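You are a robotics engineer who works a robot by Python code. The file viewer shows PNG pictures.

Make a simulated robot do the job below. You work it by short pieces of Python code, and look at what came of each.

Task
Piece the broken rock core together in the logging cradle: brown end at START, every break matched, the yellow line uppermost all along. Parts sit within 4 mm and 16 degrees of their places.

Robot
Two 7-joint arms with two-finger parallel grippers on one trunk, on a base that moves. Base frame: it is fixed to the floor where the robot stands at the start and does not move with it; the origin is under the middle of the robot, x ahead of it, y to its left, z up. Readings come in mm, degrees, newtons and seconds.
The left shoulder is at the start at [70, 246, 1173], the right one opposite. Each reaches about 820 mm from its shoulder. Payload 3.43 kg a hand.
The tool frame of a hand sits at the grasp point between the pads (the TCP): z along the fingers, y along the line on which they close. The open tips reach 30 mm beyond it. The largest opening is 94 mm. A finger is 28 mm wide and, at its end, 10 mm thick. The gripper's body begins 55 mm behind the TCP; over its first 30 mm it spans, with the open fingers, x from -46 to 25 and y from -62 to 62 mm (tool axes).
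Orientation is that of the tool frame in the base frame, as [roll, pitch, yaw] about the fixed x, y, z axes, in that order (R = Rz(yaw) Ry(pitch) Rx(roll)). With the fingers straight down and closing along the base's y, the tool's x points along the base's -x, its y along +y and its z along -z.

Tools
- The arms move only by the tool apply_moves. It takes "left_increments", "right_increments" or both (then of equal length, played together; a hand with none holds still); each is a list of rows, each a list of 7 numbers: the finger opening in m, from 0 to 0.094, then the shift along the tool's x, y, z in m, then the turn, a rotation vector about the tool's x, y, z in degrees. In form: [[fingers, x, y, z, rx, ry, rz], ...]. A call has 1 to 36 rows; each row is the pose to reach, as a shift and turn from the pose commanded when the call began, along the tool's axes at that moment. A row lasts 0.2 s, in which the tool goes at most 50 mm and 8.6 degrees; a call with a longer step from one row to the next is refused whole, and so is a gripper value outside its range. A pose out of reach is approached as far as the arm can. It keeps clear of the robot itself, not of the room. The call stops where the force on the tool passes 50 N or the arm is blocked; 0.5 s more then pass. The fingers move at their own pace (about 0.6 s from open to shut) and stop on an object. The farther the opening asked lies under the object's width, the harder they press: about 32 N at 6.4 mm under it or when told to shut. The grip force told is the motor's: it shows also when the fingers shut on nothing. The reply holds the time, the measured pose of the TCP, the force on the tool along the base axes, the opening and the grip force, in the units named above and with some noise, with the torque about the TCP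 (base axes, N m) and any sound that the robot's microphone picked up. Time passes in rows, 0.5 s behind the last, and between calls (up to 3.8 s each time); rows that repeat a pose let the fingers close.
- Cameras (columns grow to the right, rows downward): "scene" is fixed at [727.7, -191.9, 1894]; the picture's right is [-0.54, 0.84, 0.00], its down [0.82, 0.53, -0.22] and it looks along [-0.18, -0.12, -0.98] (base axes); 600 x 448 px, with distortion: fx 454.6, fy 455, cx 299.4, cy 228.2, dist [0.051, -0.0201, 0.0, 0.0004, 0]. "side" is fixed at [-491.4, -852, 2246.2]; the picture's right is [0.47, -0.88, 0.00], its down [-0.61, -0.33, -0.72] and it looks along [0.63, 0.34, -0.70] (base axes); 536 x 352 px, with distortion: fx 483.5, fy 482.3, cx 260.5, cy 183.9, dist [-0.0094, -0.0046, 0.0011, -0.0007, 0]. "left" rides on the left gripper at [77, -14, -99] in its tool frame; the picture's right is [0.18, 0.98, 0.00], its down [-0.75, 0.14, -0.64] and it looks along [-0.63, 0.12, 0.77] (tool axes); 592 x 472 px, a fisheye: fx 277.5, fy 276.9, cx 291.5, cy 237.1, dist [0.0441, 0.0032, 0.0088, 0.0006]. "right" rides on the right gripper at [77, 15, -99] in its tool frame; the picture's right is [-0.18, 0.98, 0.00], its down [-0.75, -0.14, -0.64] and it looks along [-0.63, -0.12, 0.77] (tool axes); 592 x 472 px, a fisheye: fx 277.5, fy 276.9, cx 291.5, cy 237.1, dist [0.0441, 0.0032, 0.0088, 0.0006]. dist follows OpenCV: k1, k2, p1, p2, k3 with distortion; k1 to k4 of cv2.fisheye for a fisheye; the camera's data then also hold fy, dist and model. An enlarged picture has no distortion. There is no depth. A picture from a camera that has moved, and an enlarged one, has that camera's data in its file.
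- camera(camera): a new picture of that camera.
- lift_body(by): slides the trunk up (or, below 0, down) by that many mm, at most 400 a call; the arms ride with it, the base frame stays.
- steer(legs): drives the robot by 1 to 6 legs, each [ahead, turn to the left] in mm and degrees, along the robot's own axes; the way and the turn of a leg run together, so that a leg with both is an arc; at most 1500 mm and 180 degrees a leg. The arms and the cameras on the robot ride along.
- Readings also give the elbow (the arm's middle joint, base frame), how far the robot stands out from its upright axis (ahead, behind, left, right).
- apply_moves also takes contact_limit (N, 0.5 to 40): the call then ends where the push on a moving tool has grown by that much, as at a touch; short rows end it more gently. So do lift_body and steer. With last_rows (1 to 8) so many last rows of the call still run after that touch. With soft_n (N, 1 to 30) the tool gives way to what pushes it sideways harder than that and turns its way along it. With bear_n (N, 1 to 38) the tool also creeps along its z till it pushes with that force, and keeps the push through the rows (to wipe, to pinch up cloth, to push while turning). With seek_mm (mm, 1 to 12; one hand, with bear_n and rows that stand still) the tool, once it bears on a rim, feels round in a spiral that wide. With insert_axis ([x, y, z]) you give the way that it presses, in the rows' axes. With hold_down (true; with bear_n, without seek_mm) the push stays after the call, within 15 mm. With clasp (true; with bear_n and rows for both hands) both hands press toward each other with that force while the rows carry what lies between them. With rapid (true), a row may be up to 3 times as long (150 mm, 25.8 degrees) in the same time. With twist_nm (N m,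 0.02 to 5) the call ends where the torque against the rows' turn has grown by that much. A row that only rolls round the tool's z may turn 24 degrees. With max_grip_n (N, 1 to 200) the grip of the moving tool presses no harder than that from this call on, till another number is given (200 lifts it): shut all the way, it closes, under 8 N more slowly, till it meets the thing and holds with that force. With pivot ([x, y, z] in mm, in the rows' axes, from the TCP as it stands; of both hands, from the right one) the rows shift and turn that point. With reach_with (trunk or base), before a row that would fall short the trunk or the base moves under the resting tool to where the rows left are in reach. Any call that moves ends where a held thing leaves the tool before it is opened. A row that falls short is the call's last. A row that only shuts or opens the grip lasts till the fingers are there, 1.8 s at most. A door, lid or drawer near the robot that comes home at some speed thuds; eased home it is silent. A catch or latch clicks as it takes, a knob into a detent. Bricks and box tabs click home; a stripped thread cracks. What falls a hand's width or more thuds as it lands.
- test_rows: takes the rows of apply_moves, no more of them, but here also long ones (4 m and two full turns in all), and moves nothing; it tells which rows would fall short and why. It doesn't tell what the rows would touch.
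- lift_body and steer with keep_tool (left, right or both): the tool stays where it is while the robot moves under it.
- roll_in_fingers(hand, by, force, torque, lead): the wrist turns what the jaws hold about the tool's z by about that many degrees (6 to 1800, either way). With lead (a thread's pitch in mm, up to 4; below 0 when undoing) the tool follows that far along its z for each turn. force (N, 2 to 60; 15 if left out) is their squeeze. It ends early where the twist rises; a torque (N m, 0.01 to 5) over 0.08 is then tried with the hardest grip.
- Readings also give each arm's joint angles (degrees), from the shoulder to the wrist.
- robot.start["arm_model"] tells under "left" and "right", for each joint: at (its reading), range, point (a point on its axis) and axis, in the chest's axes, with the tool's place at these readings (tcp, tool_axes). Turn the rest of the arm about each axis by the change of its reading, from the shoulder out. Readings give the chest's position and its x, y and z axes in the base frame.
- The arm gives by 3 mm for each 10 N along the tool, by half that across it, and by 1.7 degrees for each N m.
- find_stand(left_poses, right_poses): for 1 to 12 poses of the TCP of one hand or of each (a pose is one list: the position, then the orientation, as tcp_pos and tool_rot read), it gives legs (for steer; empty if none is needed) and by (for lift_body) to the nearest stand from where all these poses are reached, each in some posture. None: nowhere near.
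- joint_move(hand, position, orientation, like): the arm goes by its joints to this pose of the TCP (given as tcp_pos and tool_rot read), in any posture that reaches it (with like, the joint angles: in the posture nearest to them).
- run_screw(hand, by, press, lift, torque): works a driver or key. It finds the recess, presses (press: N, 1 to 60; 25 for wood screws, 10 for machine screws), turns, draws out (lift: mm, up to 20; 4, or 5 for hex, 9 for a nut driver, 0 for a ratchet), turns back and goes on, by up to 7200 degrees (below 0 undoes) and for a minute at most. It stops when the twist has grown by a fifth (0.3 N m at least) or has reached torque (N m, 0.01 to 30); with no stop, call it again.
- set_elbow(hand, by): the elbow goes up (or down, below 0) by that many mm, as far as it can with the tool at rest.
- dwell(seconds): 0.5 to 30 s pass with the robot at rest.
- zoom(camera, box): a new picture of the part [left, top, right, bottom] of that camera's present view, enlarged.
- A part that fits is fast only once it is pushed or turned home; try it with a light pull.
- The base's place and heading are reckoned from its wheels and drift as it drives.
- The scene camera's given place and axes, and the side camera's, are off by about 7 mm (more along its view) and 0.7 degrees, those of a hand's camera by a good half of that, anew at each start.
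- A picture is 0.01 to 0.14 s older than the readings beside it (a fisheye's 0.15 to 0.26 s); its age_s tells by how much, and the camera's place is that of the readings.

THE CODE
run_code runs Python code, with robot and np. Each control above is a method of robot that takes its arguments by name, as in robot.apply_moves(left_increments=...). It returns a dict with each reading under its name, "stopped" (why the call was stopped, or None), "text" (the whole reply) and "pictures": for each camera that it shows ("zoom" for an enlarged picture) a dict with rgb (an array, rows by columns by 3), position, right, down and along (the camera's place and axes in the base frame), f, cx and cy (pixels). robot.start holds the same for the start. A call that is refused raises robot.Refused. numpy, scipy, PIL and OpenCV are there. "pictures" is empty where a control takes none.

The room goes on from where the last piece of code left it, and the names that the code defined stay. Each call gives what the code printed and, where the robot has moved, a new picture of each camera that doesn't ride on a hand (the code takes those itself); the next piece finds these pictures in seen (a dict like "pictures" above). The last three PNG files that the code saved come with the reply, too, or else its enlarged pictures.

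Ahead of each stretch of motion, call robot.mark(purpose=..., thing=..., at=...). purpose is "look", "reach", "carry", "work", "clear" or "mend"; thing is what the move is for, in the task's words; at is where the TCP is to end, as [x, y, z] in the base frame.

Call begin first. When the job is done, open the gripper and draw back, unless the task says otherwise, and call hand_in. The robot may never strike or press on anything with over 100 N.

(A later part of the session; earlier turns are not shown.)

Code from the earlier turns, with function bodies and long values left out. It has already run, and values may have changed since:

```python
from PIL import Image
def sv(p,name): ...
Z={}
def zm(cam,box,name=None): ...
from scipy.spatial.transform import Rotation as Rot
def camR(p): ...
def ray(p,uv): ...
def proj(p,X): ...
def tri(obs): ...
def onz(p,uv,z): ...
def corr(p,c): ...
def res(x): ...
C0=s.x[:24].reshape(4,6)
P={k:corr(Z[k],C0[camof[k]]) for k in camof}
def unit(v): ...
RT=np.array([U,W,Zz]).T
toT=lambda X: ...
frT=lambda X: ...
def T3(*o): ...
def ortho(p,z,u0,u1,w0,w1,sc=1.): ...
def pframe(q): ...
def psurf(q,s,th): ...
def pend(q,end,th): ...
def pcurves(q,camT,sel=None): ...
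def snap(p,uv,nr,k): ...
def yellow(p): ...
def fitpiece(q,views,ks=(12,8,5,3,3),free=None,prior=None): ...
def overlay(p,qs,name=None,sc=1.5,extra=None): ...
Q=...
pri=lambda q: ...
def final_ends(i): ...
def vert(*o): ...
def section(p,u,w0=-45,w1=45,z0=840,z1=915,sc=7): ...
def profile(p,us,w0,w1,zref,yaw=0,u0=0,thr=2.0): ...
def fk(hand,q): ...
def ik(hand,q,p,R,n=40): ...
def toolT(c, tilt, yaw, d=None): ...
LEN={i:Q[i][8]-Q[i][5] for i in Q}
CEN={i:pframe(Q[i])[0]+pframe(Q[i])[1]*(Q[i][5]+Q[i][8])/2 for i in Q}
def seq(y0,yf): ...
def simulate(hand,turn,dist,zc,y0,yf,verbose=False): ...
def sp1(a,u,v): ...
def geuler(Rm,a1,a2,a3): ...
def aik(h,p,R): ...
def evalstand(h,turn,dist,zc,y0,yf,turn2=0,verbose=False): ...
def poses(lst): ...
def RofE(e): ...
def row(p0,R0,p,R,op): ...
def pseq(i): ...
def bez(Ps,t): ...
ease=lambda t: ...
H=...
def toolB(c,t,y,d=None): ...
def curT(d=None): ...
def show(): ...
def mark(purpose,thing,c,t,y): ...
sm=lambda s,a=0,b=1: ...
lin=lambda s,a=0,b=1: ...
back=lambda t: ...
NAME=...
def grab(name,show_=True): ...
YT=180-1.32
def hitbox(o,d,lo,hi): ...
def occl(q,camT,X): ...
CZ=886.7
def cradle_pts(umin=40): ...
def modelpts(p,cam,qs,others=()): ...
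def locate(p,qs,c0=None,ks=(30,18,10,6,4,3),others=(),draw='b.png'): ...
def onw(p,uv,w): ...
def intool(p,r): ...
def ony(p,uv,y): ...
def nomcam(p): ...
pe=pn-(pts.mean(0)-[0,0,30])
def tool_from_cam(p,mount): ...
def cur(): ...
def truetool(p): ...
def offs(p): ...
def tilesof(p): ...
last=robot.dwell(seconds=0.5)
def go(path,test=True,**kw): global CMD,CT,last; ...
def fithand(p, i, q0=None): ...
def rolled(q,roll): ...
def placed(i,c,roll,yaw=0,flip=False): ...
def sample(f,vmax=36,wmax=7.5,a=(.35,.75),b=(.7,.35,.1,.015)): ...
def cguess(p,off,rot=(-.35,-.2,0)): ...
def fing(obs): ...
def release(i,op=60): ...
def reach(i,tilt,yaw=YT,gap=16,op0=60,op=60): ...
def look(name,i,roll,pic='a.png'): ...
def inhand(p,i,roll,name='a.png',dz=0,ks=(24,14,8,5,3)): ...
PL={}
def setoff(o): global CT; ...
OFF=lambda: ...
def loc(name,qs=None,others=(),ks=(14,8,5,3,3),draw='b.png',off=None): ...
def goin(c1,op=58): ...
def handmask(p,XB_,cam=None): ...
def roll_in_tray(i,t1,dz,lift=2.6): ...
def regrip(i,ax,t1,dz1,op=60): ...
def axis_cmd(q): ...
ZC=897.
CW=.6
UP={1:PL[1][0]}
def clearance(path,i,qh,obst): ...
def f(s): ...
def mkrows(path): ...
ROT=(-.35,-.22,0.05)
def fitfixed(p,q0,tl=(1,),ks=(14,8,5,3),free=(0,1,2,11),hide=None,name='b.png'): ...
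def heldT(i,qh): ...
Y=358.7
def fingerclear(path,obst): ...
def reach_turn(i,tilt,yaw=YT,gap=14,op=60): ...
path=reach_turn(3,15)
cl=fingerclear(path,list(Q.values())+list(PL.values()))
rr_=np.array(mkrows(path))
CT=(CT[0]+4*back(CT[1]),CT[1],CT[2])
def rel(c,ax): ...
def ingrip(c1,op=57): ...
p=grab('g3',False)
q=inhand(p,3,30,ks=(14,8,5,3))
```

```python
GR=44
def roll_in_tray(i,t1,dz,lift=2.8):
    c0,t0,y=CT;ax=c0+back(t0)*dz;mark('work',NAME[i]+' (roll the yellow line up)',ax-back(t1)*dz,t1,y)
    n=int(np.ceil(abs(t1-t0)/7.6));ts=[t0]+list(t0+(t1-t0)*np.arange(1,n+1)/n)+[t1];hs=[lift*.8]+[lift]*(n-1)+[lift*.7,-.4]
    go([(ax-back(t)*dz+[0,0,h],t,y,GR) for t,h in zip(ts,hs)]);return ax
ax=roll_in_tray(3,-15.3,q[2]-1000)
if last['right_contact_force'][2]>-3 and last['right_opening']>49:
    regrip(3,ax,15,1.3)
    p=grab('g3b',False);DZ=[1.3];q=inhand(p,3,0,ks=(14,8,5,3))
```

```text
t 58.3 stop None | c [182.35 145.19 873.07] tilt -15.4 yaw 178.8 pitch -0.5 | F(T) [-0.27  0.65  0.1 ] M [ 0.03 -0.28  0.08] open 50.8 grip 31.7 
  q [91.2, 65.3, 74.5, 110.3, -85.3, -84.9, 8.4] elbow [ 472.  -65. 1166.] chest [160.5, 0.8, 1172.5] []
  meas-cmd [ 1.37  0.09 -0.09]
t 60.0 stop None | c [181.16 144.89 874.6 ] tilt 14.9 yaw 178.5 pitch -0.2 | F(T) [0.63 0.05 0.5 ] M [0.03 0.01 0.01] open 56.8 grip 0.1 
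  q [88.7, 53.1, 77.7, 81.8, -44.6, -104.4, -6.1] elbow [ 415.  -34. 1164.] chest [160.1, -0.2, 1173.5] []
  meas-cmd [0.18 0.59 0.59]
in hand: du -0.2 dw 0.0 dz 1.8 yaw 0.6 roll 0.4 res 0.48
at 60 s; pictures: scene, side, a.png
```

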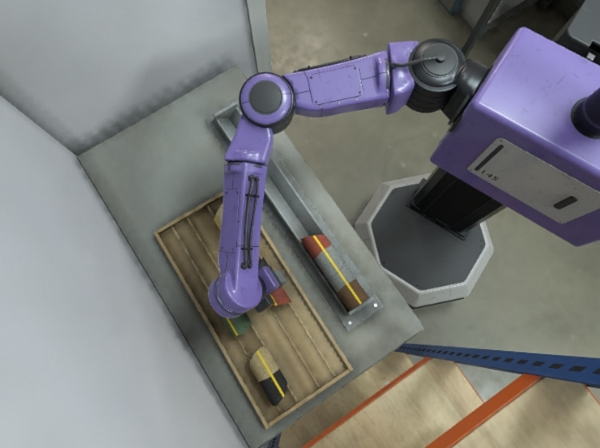

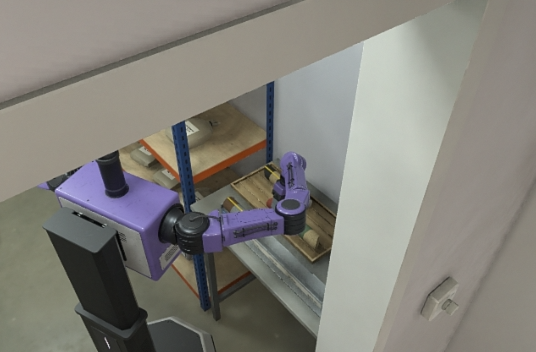

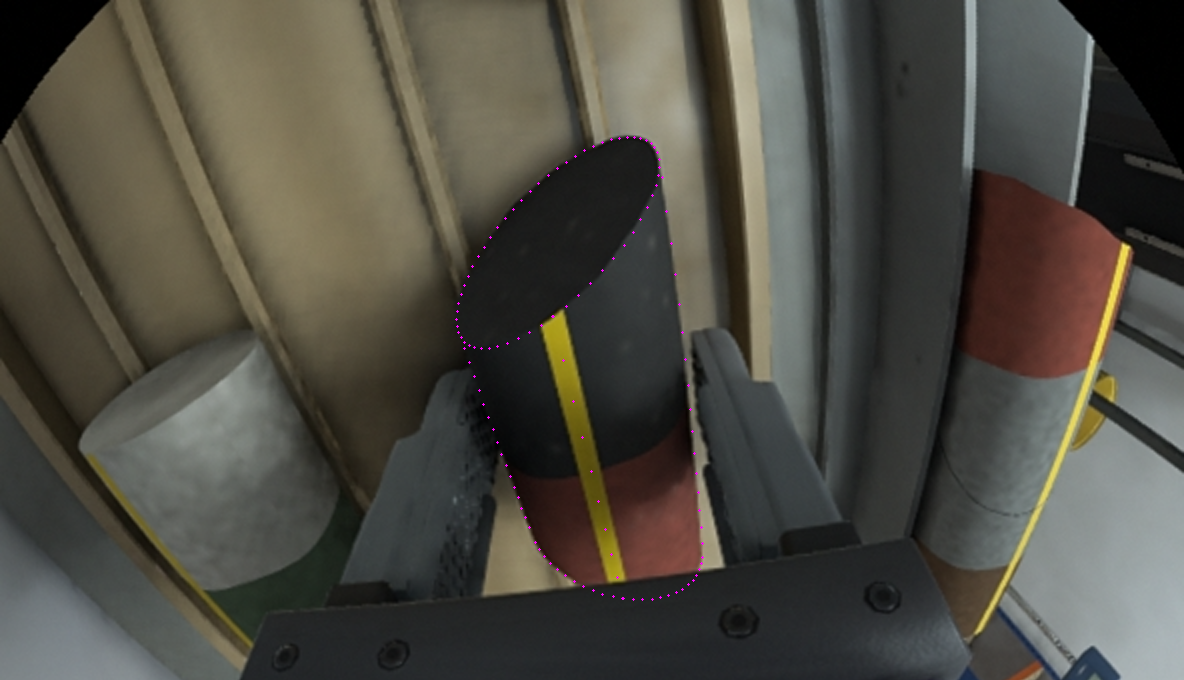

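```python
def carry(i,qh,du=8,h=10):
    c0,t0,y0=CT;t1=-qh[11];y1=180-qh[3];ct=np.array([UP[i]-qh[0],CW-qh[1],ZC-(qh[2]-1000)]);c1=ct+[du,0,h]
    path=sample(lambda s:(bez([c0,c0+[0,0,55],c0+[0,0,85],c1+[22,0,65],c1+[10,0,28],c1],s),t0+(t1-t0)*sm(s,.03,.7),y0+(y1-y0)*s,44),vmax=30,a=(.22,.65))
    cl=clearance(path,i,qh,list(Q.values())+list(PL.values()));print(len(path),cl);assert min(cl)>=4
    mark('carry',NAME[i],ct,t1,y1);go(path);return ct
def trough(p,u0):
    cg=cguess(p,OFF(),ROT);t=corr(p['tiles'][1],cg)
    for a in (u0,u0+14):
        cam,e=profile(t,np.arange(a,a+8,.5),-36,36,CZ,thr=14);print(cam,e)
go([(CT[0]+back(15)*.6+[0,-.3,0],15,YT+.2,44)])
p=grab('g3c',False);DZ=[1.2];qh=inhand(p,3,0,None,ks=(8,5,3))
Z['S7']=zm('scene',[278,215,388,297]);P['S7']=corr(Z['S7'],C0[0])
PL[2],e=fitpiece(PL[2],[P['S7']],ks=(4,3),free=[0,11]);print(PL[2],e)
for i in range(3,7): UP[i]=(PL[2][0] if i==3 else UP[i-1])+(LEN[i-1]+LEN[i])/2
del Q[3];setoff([2.0,-1.0,6.1])
ct=carry(3,qh)
p=grab('hp3',False);qh=inhand(p,3,0,ks=(8,5,3));trough(p,CT[0][0]+78);print(heldT(3,qh))
Z['D6']=zm('side',[232,205,302,251],'b.png');Z['S7']=zm('scene',[258,180,368,262],'c.png')
```

```text
t 60.4 stop None | c [181.08 145.1  874.48] tilt 14.9 yaw 178.5 pitch -0.2 | F(T) [0.49 0.64 0.  ] M [0.01 0.04 0.  ] open 50.5 grip 22.4 
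  q [88.7, 53.1, 77.7, 81.8, -44.6, -104.4, -6.1] elbow [ 415.  -34. 1164.] chest [160.3, -0.3, 1173.5] []
  meas-cmd [ 0.1   0.95 -0.11]
in hand: du -0.3 dw 0.6 dz 1.3 yaw 0.5 roll -0.6 res 0.52
[172.49   0.6  897.     0.    25.9  -41.9   -0.22  -0.54  41.9    0.48  -0.05  -0.3 ] 0.49999999999996214
13 [30, 29, 22, 25, 36, 35, 24, 8, 7, 10, 8, 7, 7]
t 63.2 stop None | c [270.61  -1.24 907.61] tilt 0.5 yaw 179.2 pitch -0.3 | F(T) [-0.44 -0.51 -4.9 ] M [0.01 0.02 0.02] open 50.5 grip 31.4 
  q [98.8, 92.5, 71.6, 134.1, -65.4, -101.1, 6.8] elbow [ 560. -169. 1168.] chest [160.6, -0.4, 1172.9] []
  meas-cmd [ 0.68 -1.2   1.91]
in hand: du -0.2 dw 0.2 dz -1.0 yaw -0.6 roll 1.4 res 0.5
[ -14.91 1032.02] [(-30.6, 75), (-26.7, -115), (-2.9, 33), (25.3, 22), (29.1, -123), (35.5, -23)]
[ -14.91 1032.02] [(-34.5, 16), (-32.1, 14), (-30.7, 54), (-29.6, 20), (-26.7, -99), (-2.9, 45), (26.2, -37)]
[270.41  -1.03 906.56  -1.39  25.9  -47.22   0.47  -0.05  47.22  -0.54  -0.34   1.89]
at 63 s; pictures: scene, side, a.png, b.png, c.png
```

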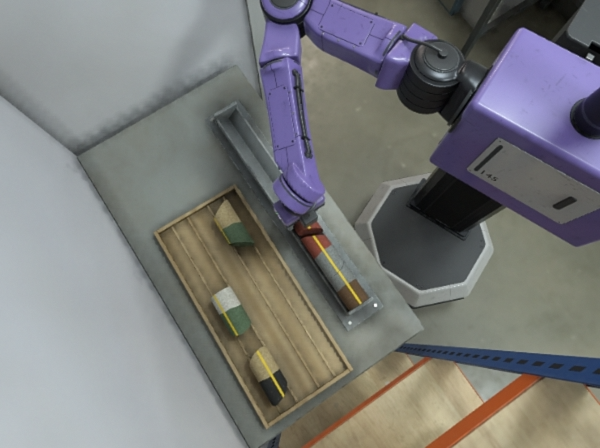

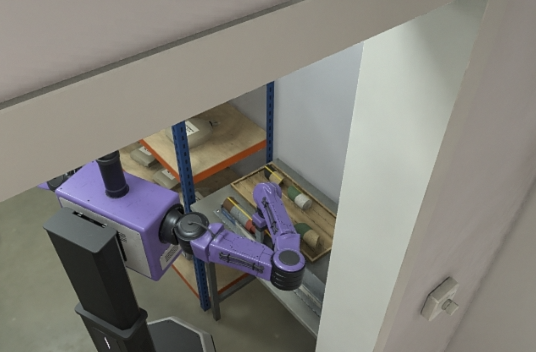

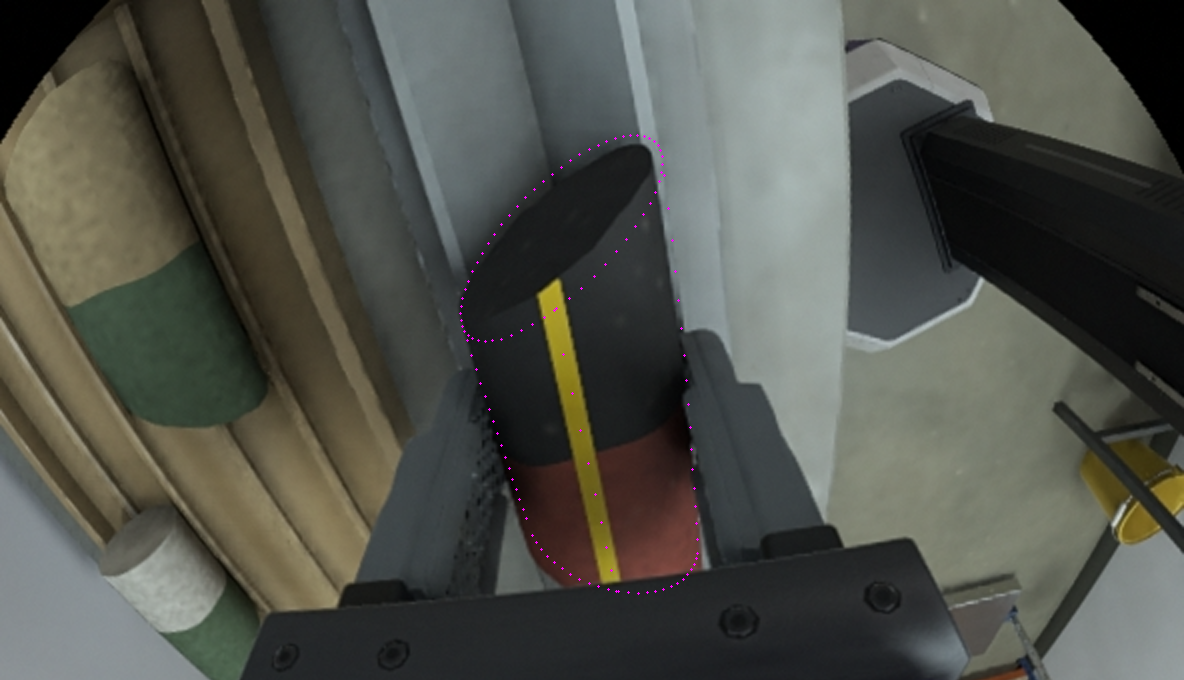

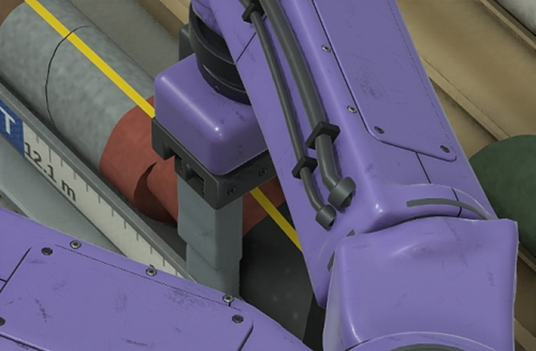

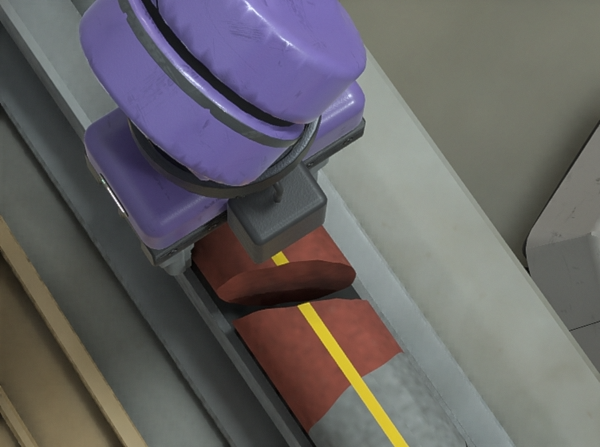

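```python
def inhand_p(p,i,roll,pitches,name='a.png',dz=1.,ks=(12,8,5,3)):
    vs0=fithand(p,i);best=None
    for pit in pitches:
        Rp=RT@Rot.from_euler('y',-pit,degrees=True).as_matrix()@RT.T;o=frT([0,0,1000]);vs=[]
        for t in vs0:
            t=dict(t);t['position']=o+Rp@(t['position']-o)
            for k in('right','down','along'): t[k]=Rp@t[k]
            vs.append(t)
        q0=placed(i,[0,0,1000+dz],roll)
        q,e=fitpiece(q0,vs[:2],ks=ks,free=[0,1,2,3,6,7,9,10,11],prior=lambda q:np.r_[(q[[6,7,9,10]]-rolled(q0,q[11])[[6,7,9,10]])/.005])
        sc=[]
        for t in vs[:2]:
            X,X2,_=pcurves(q,toT(t['position']));uv=proj(t,frT(X));d=proj(t,frT(X2))-uv;d/=np.linalg.norm(d,axis=1)[:,None];tg,ok=snap(t,uv,np.c_[-d[:,1],d[:,0]],16);sc+=list(np.linalg.norm(tg-uv,axis=1)[ok])
        sc=np.mean(sc);print('pitch',pit,'du %.1f dw %.1f dz %.1f yaw %.1f roll %.1f'%(q[0],q[1],q[2]-1000,q[3],q[11]),round(sc,2))
        if best is None or sc<best[0]: best=(sc,pit,q,vs)
    Image.fromarray(overlay(best[3][2],[best[2]],sc=2)[:680]).save(name);return best[1],best[2]
pit,qh=inhand_p(H['hp3'],3,0,[6,8,10,12,14,16])
Z['S7']=zm('scene',[278,215,388,320]);P['S7']=corr(Z['S7'],C0[0])
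for i in (1,2): print(fitpiece(PL[i],[P['S7']],ks=(5,3),free=[0,11])[0][[0,11]],PL[i][[0,11]])
overlay(P['S7'],PL.values(),'b.png',sc=2);
```

```text
pitch 6 du -0.5 dw 1.2 dz -1.7 yaw -0.5 roll -0.0 1.84
pitch 8 du -0.4 dw 0.9 dz -0.1 yaw -0.2 roll 0.1 1.35
pitch 10 du -0.4 dw 0.6 dz 1.1 yaw 0.2 roll 0.4 1.26
pitch 12 du -0.4 dw 0.6 dz 2.3 yaw 0.0 roll 0.0 1.49
pitch 14 du -0.4 dw 0.7 dz 3.4 yaw -0.1 roll -0.4 1.63
pitch 16 du -0.5 dw 0.1 dz 5.4 yaw 0.5 roll 0.3 1.77
[81.76 -0.13] [82.22 -0.41]
[172.37   1.51] [172.49  -0.3 ]
at 63 s; pictures: a.png, b.png
```

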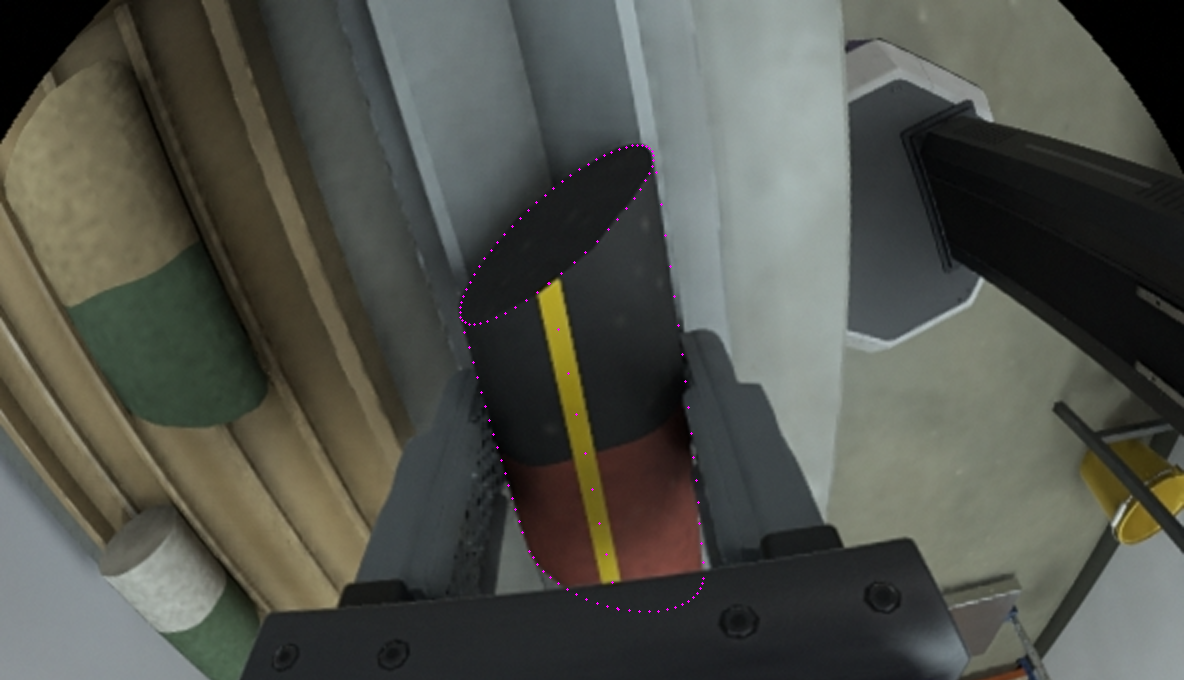

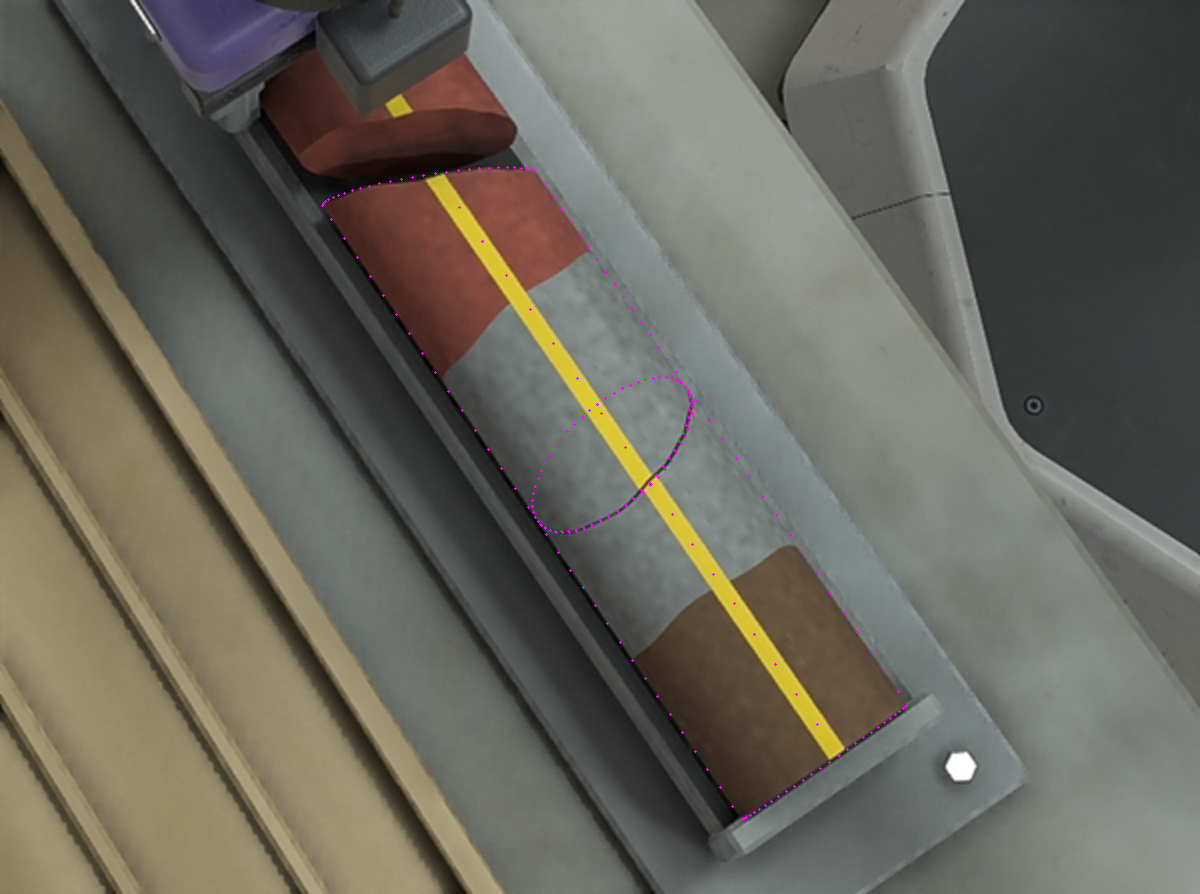

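```python
c0,t0,y0=CT
go([(c0+[-h*.3,0,-h],0,y0+.4,44) for h in (1.5,3.5,5.5,7.5,9,10.3,11.3,12)],contact_limit=9)
p=grab('p3',False);pit,qh=inhand_p(p,3,0,[-1,0,1,2,4,7]);trough(p,CT[0][0]+78)
Z['S7']=zm('scene',[268,200,378,282],'c.png')
```

```text
t 64.8 stop stopped in row 5 (right hand): the force on the tool changed by as much as was asked; the commanded pose now lies on the row's line, as far along as the tool got | c [270.18  -0.68 902.99] tilt -0.1 yaw 180.2 pitch -0.5 | F(T) [-0.6   1.16 -3.1 ] M [ 0.07 -0.05  0.08] open 50.5 grip 31.6 
  q [98.6, 92.1, 71.0, 134.3, -67.0, -100.3, 6.3] elbow [ 560. -167. 1164.] chest [160.4, -0.5, 1172.8] []
  meas-cmd [0. 0. 0.]
pitch -1 du -2.2 dw 1.6 dz 0.3 yaw -1.0 roll -1.1 3.94
pitch 0 du -1.4 dw 1.5 dz 0.9 yaw -0.6 roll -1.2 3.75
pitch 1 du -1.2 dw 1.5 dz -0.5 yaw -0.8 roll -0.6 4.09
pitch 2 du -1.2 dw 1.3 dz -0.1 yaw -0.7 roll -0.4 3.67
pitch 4 du -0.2 dw 1.1 dz -0.8 yaw -0.6 roll 0.2 1.72
pitch 7 du -0.2 dw 0.6 dz 1.1 yaw -0.0 roll 0.7 1.37
[ -14.29 1027.54] [(-31.2, 70), (-27.2, -108), (-3.1, 33), (25.3, 16), (29.2, -113), (35.5, -20)]
[ -14.29 1027.54] [(-33.2, 15), (-31.2, 36), (-28.0, 18), (-27.2, -75), (-3.1, 42), (27.2, -37)]
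at 65 s; pictures: scene, side, a.png, c.png
```

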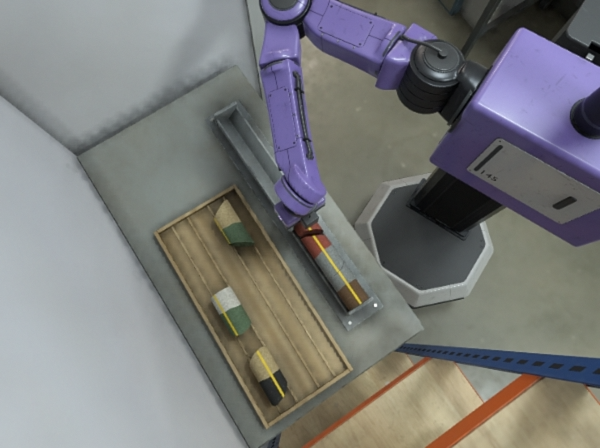

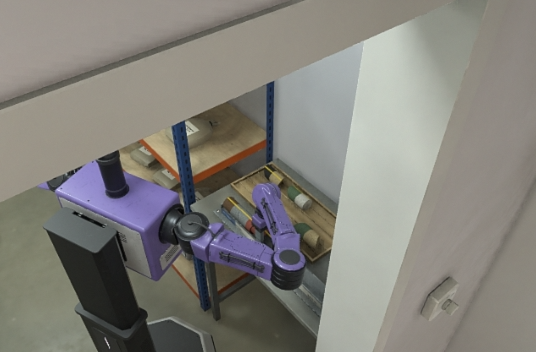

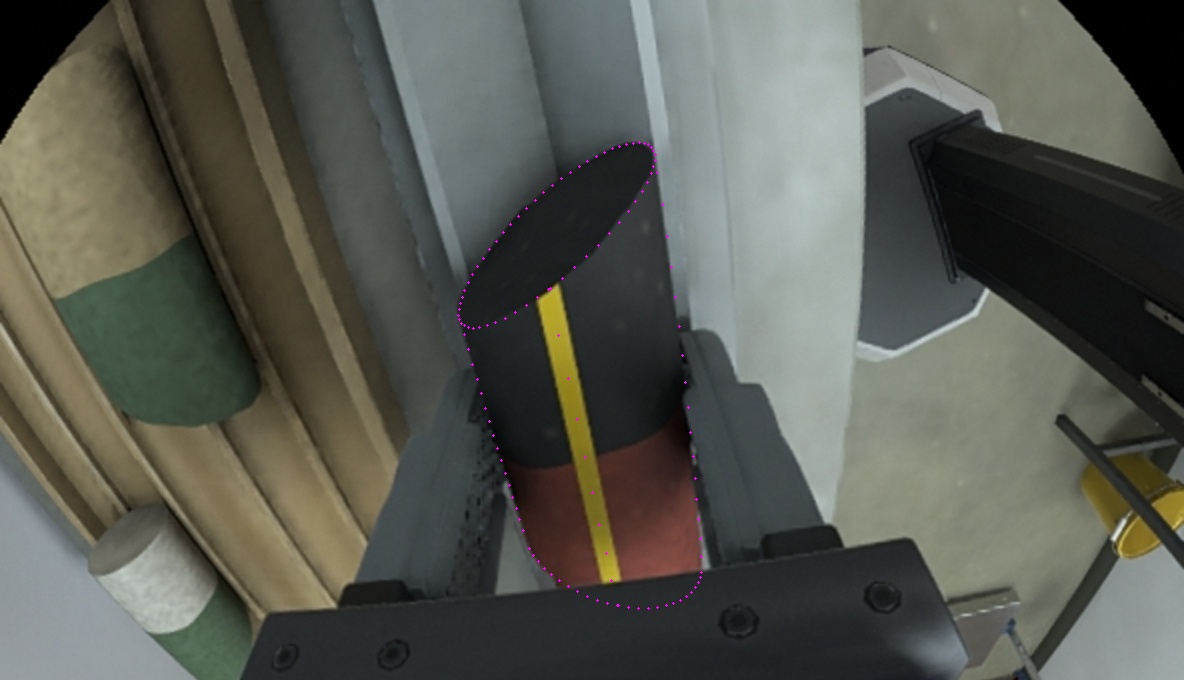

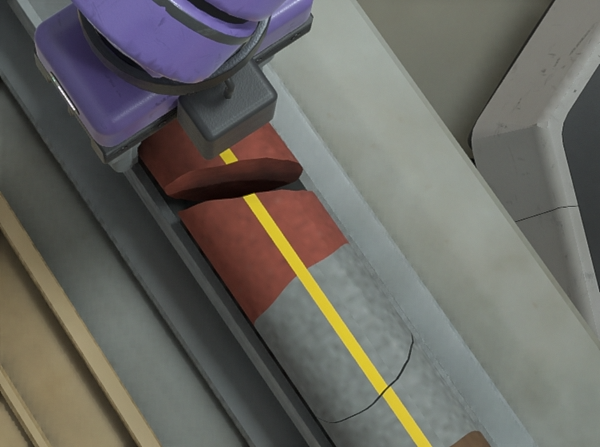

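```python
c0,t0,y0=CT;mark('mend',NAME[3],c0-[2,0,7],0,179.7)
go([(c0+[-h*.25,-.06*h,-h],0,179.7,49.3) for h in (0.5,2,3.8,5.4,6.5,7.1)])
p=grab('p3b',False);pit,qh=inhand_p(p,3,0,[-1,0,1,2,4]);trough(p,CT[0][0]+78)
Z['S7']=zm('scene',[268,200,378,282],'c.png')
```

```text
t 66.0 stop None | c [269.79  -1.52 897.03] tilt -0.1 yaw 179.6 pitch 0.3 | F(T) [ 0.99  2.04 -0.1 ] M [ 0.03 -0.01  0.08] open 51.0 grip 7.1 
  q [98.2, 92.5, 70.2, 134.2, -68.5, -98.0, 5.5] elbow [ 559. -167. 1164.] chest [160.4, -0.1, 1173.0] []
  meas-cmd [ 1.38 -0.42  1.14]
pitch -1 du -0.3 dw 0.6 dz 0.1 yaw 0.3 roll 0.2 1.38
pitch 0 du -0.4 dw 0.5 dz 0.1 yaw 0.3 roll 0.3 1.48
pitch 1 du -0.4 dw 0.5 dz 0.8 yaw 0.2 roll 0.1 1.68
pitch 2 du -0.4 dw 0.7 dz 1.8 yaw 0.0 roll -0.5 2.04
pitch 4 du -0.6 dw 0.8 dz 2.6 yaw -0.1 roll -0.7 2.3
[ -15.96 1020.41] [(-31.0, 69), (-27.0, -110), (-3.3, 32), (25.2, 21), (29.1, -123)]
[ -15.96 1020.41] [(-33.6, 15), (-31.0, 53), (-28.7, 18), (-27.0, -75), (-26.1, 14), (-3.3, 41), (24.9, -31)]
at 66 s; pictures: scene, side, a.png, c.png
```

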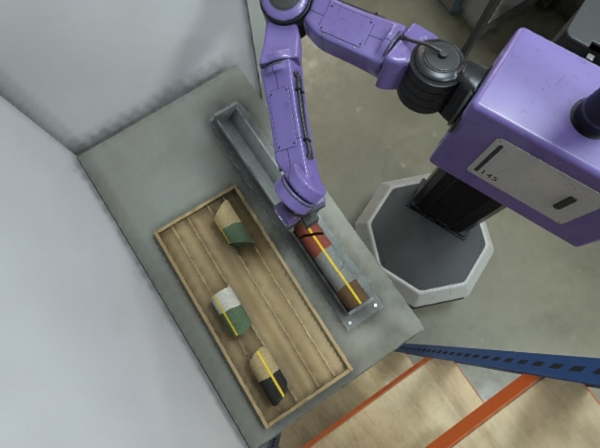

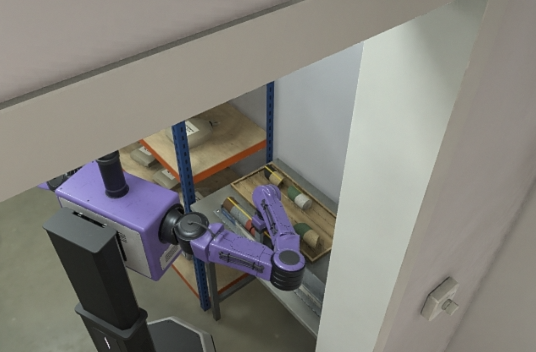

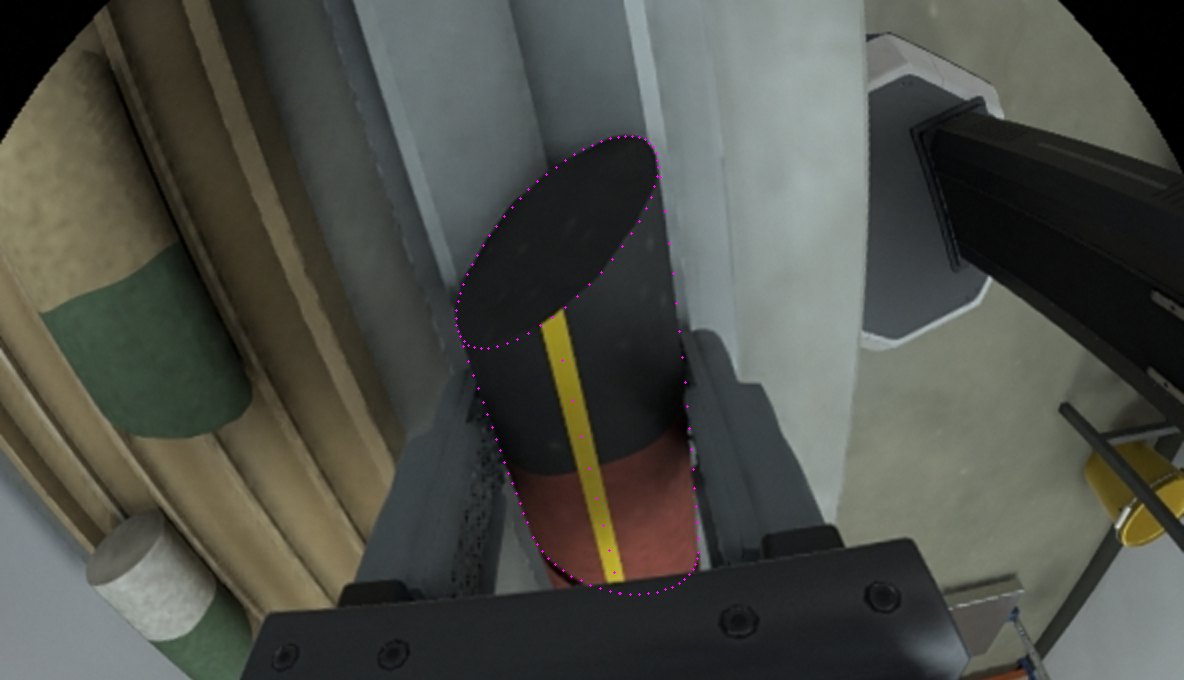

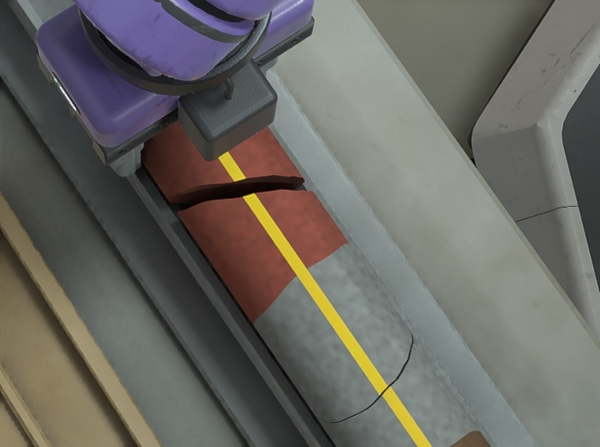

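```python
c0,t0,y0=CT;mark('carry',NAME[3],[UP[3]+.4,c0[1],c0[2]],0,y0)
go([(c0+[-h,.3,.5],0,179.7,44) for h in (0.3,2,4,5.5,6.7,7.7,8.7,9.6,10.4,11.2)],contact_limit=10)
p=grab('p3c',False);DZ=[.3];qh=inhand(p,3,0,ks=(8,5,3))
Z['S7']=zm('scene',[278,215,388,320],'c.png')
```

```text
t 68.7 stop stopped in row 10 (right hand): the force on the tool changed by as much as was asked; the commanded pose now lies on the row's line, as far along as the tool got | c [260.57  -0.77 897.22] tilt 0.0 yaw 179.4 pitch 0.2 | F(T) [ 2.48 -2.54 -1.4 ] M [ 0.   -0.03  0.07] open 50.7 grip 31.4 
  q [98.3, 90.6, 70.0, 133.9, -68.2, -98.0, 7.2] elbow [ 556. -161. 1166.] chest [158.7, -1.0, 1172.0] []
  meas-cmd [0. 0. 0.]
in hand: du -0.4 dw 0.6 dz 0.3 yaw 0.2 roll -0.4 res 0.64
at 69 s; pictures: scene, side, a.png, c.png
```

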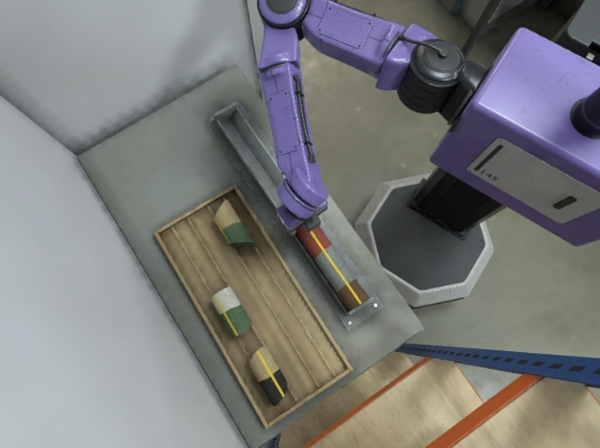

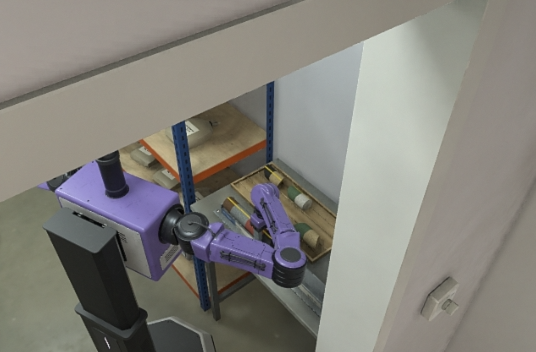

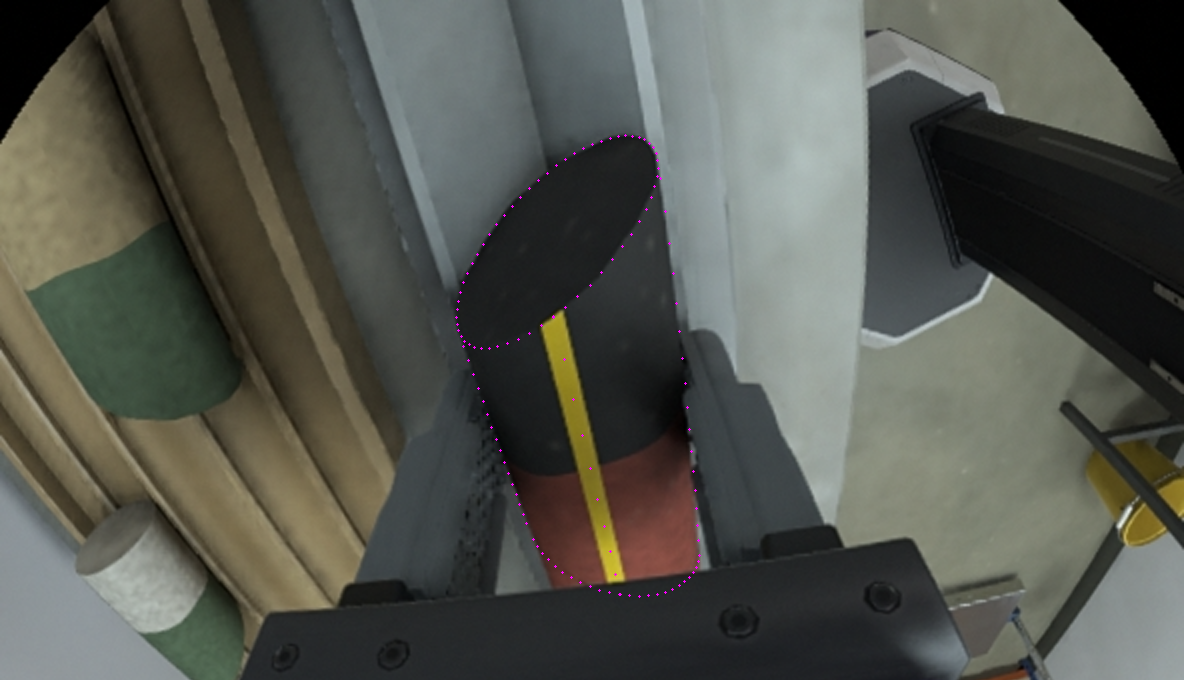

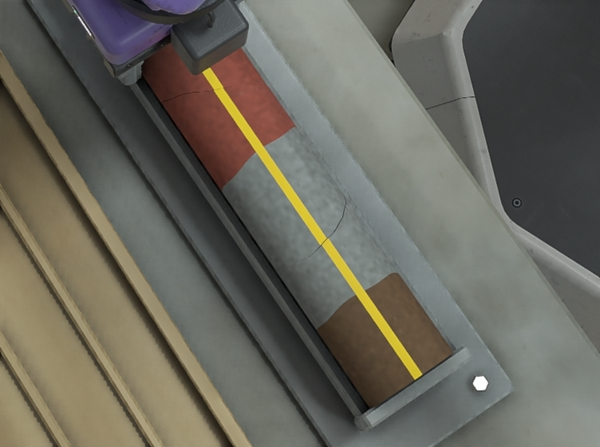

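```python
PL[2][0]-=.5;PL[3]=placed(3,[261,CW,ZC],0)
release(3,62)
def reach(i,tilt,yaw=YT,gap=16,op=62):
    c0,t0,y0=CT;c1=CEN[i]+back(tilt)*gap
    path=sample(lambda s:(bez([c0,c0+back(t0)*55,c0+[0,0,95],c1+back(tilt)*90+[0,0,20],c1+back(tilt)*50,c1],s),t0+(tilt-t0)*sm(s,.1,.85),y0+(yaw-y0)*lin(s,.2,.8),op),vmax=32,a=(.3,.6,.8))
    cl=fingerclear(path,list(Q.values())+list(PL.values()));print(len(path),cl);assert min(cl)>=4
    mark('reach',NAME[i],CEN[i],tilt,yaw);go(path)
setoff([4.0,-3.3,9.3])
reach(4,-15);c=loc('h4',others=list(PL.values()));rel(c,CEN[4])
Z['S7']=zm('scene',[258,180,398,320]);P['S7']=corr(Z['S7'],C0[0]);overlay(P['S7'],PL.values(),'a.png',sc=2);
```

```text
t 69.6 stop None | c [260.97   0.07 894.48] tilt -0.0 yaw 179.5 pitch 0.1 | F(T) [-0.15 -0.17  0.2 ] M [ 0.01 -0.01  0.  ] open 61.8 grip 0.0 
  q [98.2, 90.4, 69.8, 133.7, -68.7, -97.4, 6.9] elbow [ 555. -157. 1167.] chest [159.0, -0.6, 1172.1] []
  meas-cmd [ 0.4   0.85 -2.74]
17 [4, 6, 14, 24, 32, 43, 58, 74, 83, 70, 58, 43, 25, 12, 7, 6, 6]
t 73.3 stop None | c [ 22.19 241.06 890.18] tilt -14.9 yaw 178.6 pitch 0.3 | F(T) [ 0.43 -0.25  0.2 ] M [-0.04 -0.04  0.02] open 61.8 grip 0.2 
  q [89.6, 28.5, 78.5, 66.6, -74.5, -85.3, 0.1] elbow [ 298.   -4. 1165.] chest [160.0, -0.2, 1173.8] []
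  meas-cmd [ 0.42 -0.48 -0.27]
n 95 med 0.43 c [-0.84  0.01  5.96 -0.29 -0.31  0.13] shift T [-3.59  2.74 -3.97] rot T [ 0.21  0.32 -0.23]
offs [ 5.36 -2.99  7.62] true c [ 20.85 240.73 891.86]
piece rel. hand du,dw,dz [  0.92   0.45 -17.56]
at 73 s; pictures: scene, side, b.png, a.png
```

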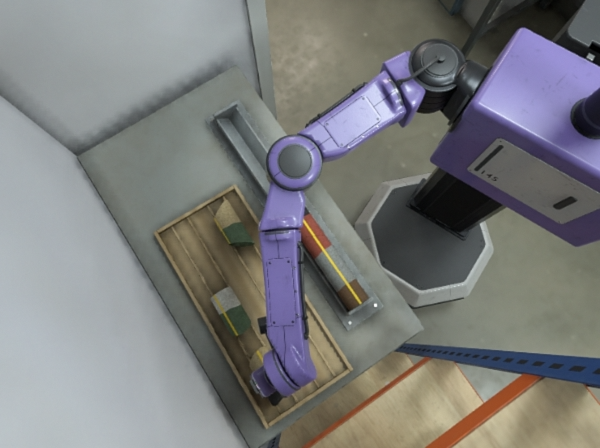

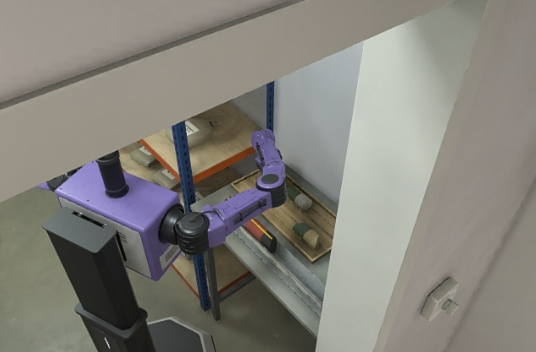

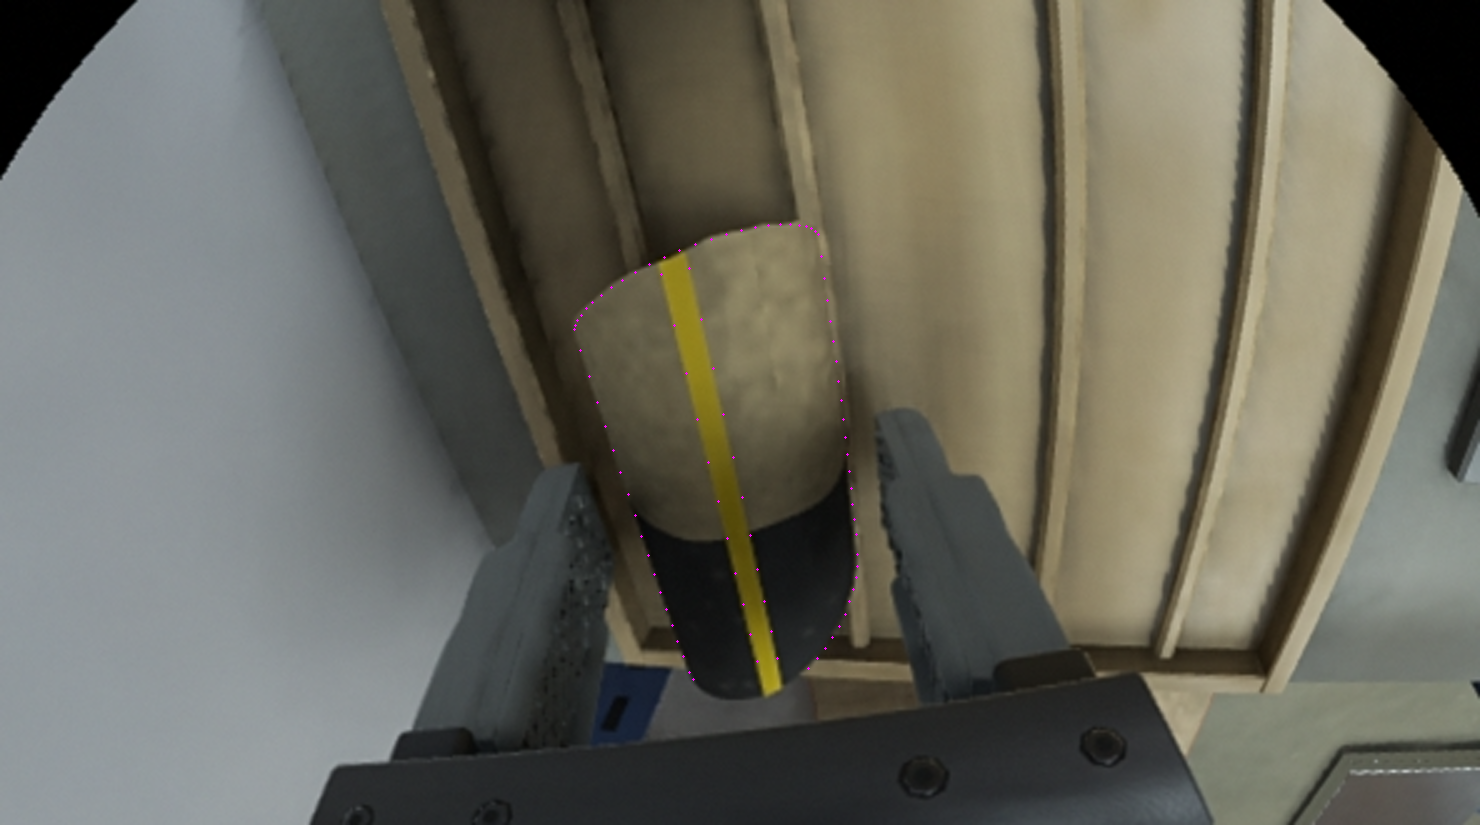

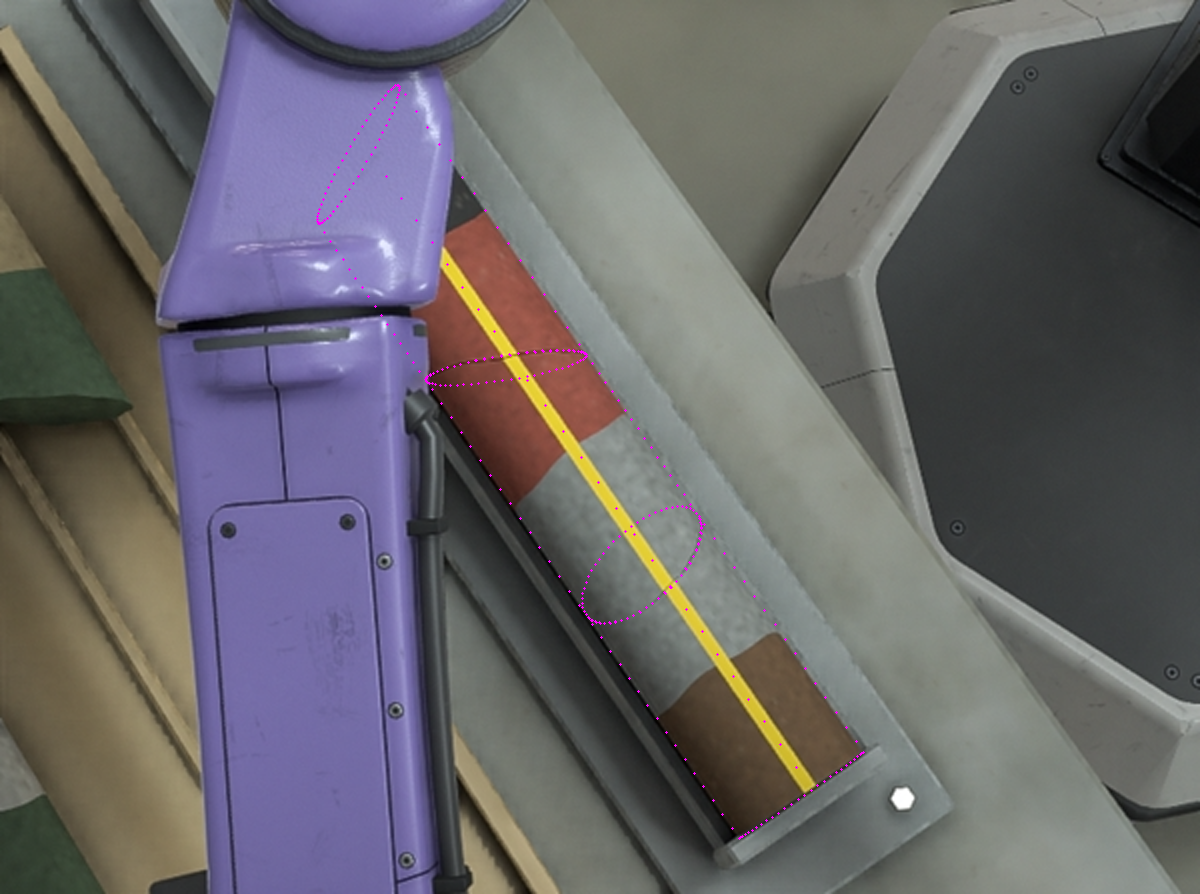

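```python
setoff([5.0,-3.0,8.2])
ingrip(CEN[4]-back(-15)*1.0,op=60)
p=grab('g4',False);DZ=[1];qh=inhand(p,4,0,ks=(12,8,5,3))
UP[3]=261.
for i in range(4,7): UP[i]=UP[i-1]+(LEN[i-1]+LEN[i])/2
def carrypath(i,qh,du=8,h=10,out=45,top=95):
    c0,t0,y0=CT;t1=-qh[11];y1=180-qh[3];ct=np.array([UP[i]-qh[0],CW-qh[1],ZC-(qh[2]-1000)]);c1=ct+[du,0,h]
    path=sample(lambda s:(bez([c0,c0+[0,0,60],c0+[0,-20,top],c1+[out,10,top-15],c1+[out*.55,0,40],c1],s),t0+(t1-t0)*sm(s,.03,.7),y0+(y1-y0)*s,44),vmax=32,a=(.2,.6),b=(.85,.7,.6,.5,.35,.2,.08,.015))
    cl=clearance(path,i,qh,list(Q.values())+list(PL.values()));print(len(path),cl);print([np.round(x[0]).tolist() for x in path[-10:]])
    return path,(ct,t1,y1)
del Q[4];setoff([1.0,-2.2,5.6])
path,tg=carrypath(4,qh)
```

```text
t 75.1 stop None | c [ 20.99 245.55 873.88] tilt -14.9 yaw 178.6 pitch 0.3 | F(T) [ 1.18 -0.48 -0.1 ] M [ 0.   -0.01 -0.02] open 50.6 grip 32.4 
  q [88.0, 27.4, 77.7, 64.0, -75.5, -82.7, -2.0] elbow [ 292.  -10. 1156.] chest [159.8, -0.3, 1173.8] []
  meas-cmd [-0.78 -0.39 -0.16]
in hand: du 1.8 dw 0.2 dz 2.7 yaw 0.5 roll 0.7 res 0.34
22 [33, 26, 28, 19, 34, 48, 60, 61, 46, 41, 47, 45, 34, 25, 21, 27, 28, 22, 15, 11, 9, 9]
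[[291.0, 65.0, 959.0], [315.0, 48.0, 955.0], [336.0, 33.0, 950.0], [351.0, 20.0, 944.0], [362.0, 9.0, 934.0], [364.0, 2.0, 922.0], [360.0, 1.0, 912.0], [357.0, 0.0, 907.0], [356.0, 0.0, 905.0], [356.0, 0.0, 904.0]]
at 75 s; pictures: scene, side, a.png
```

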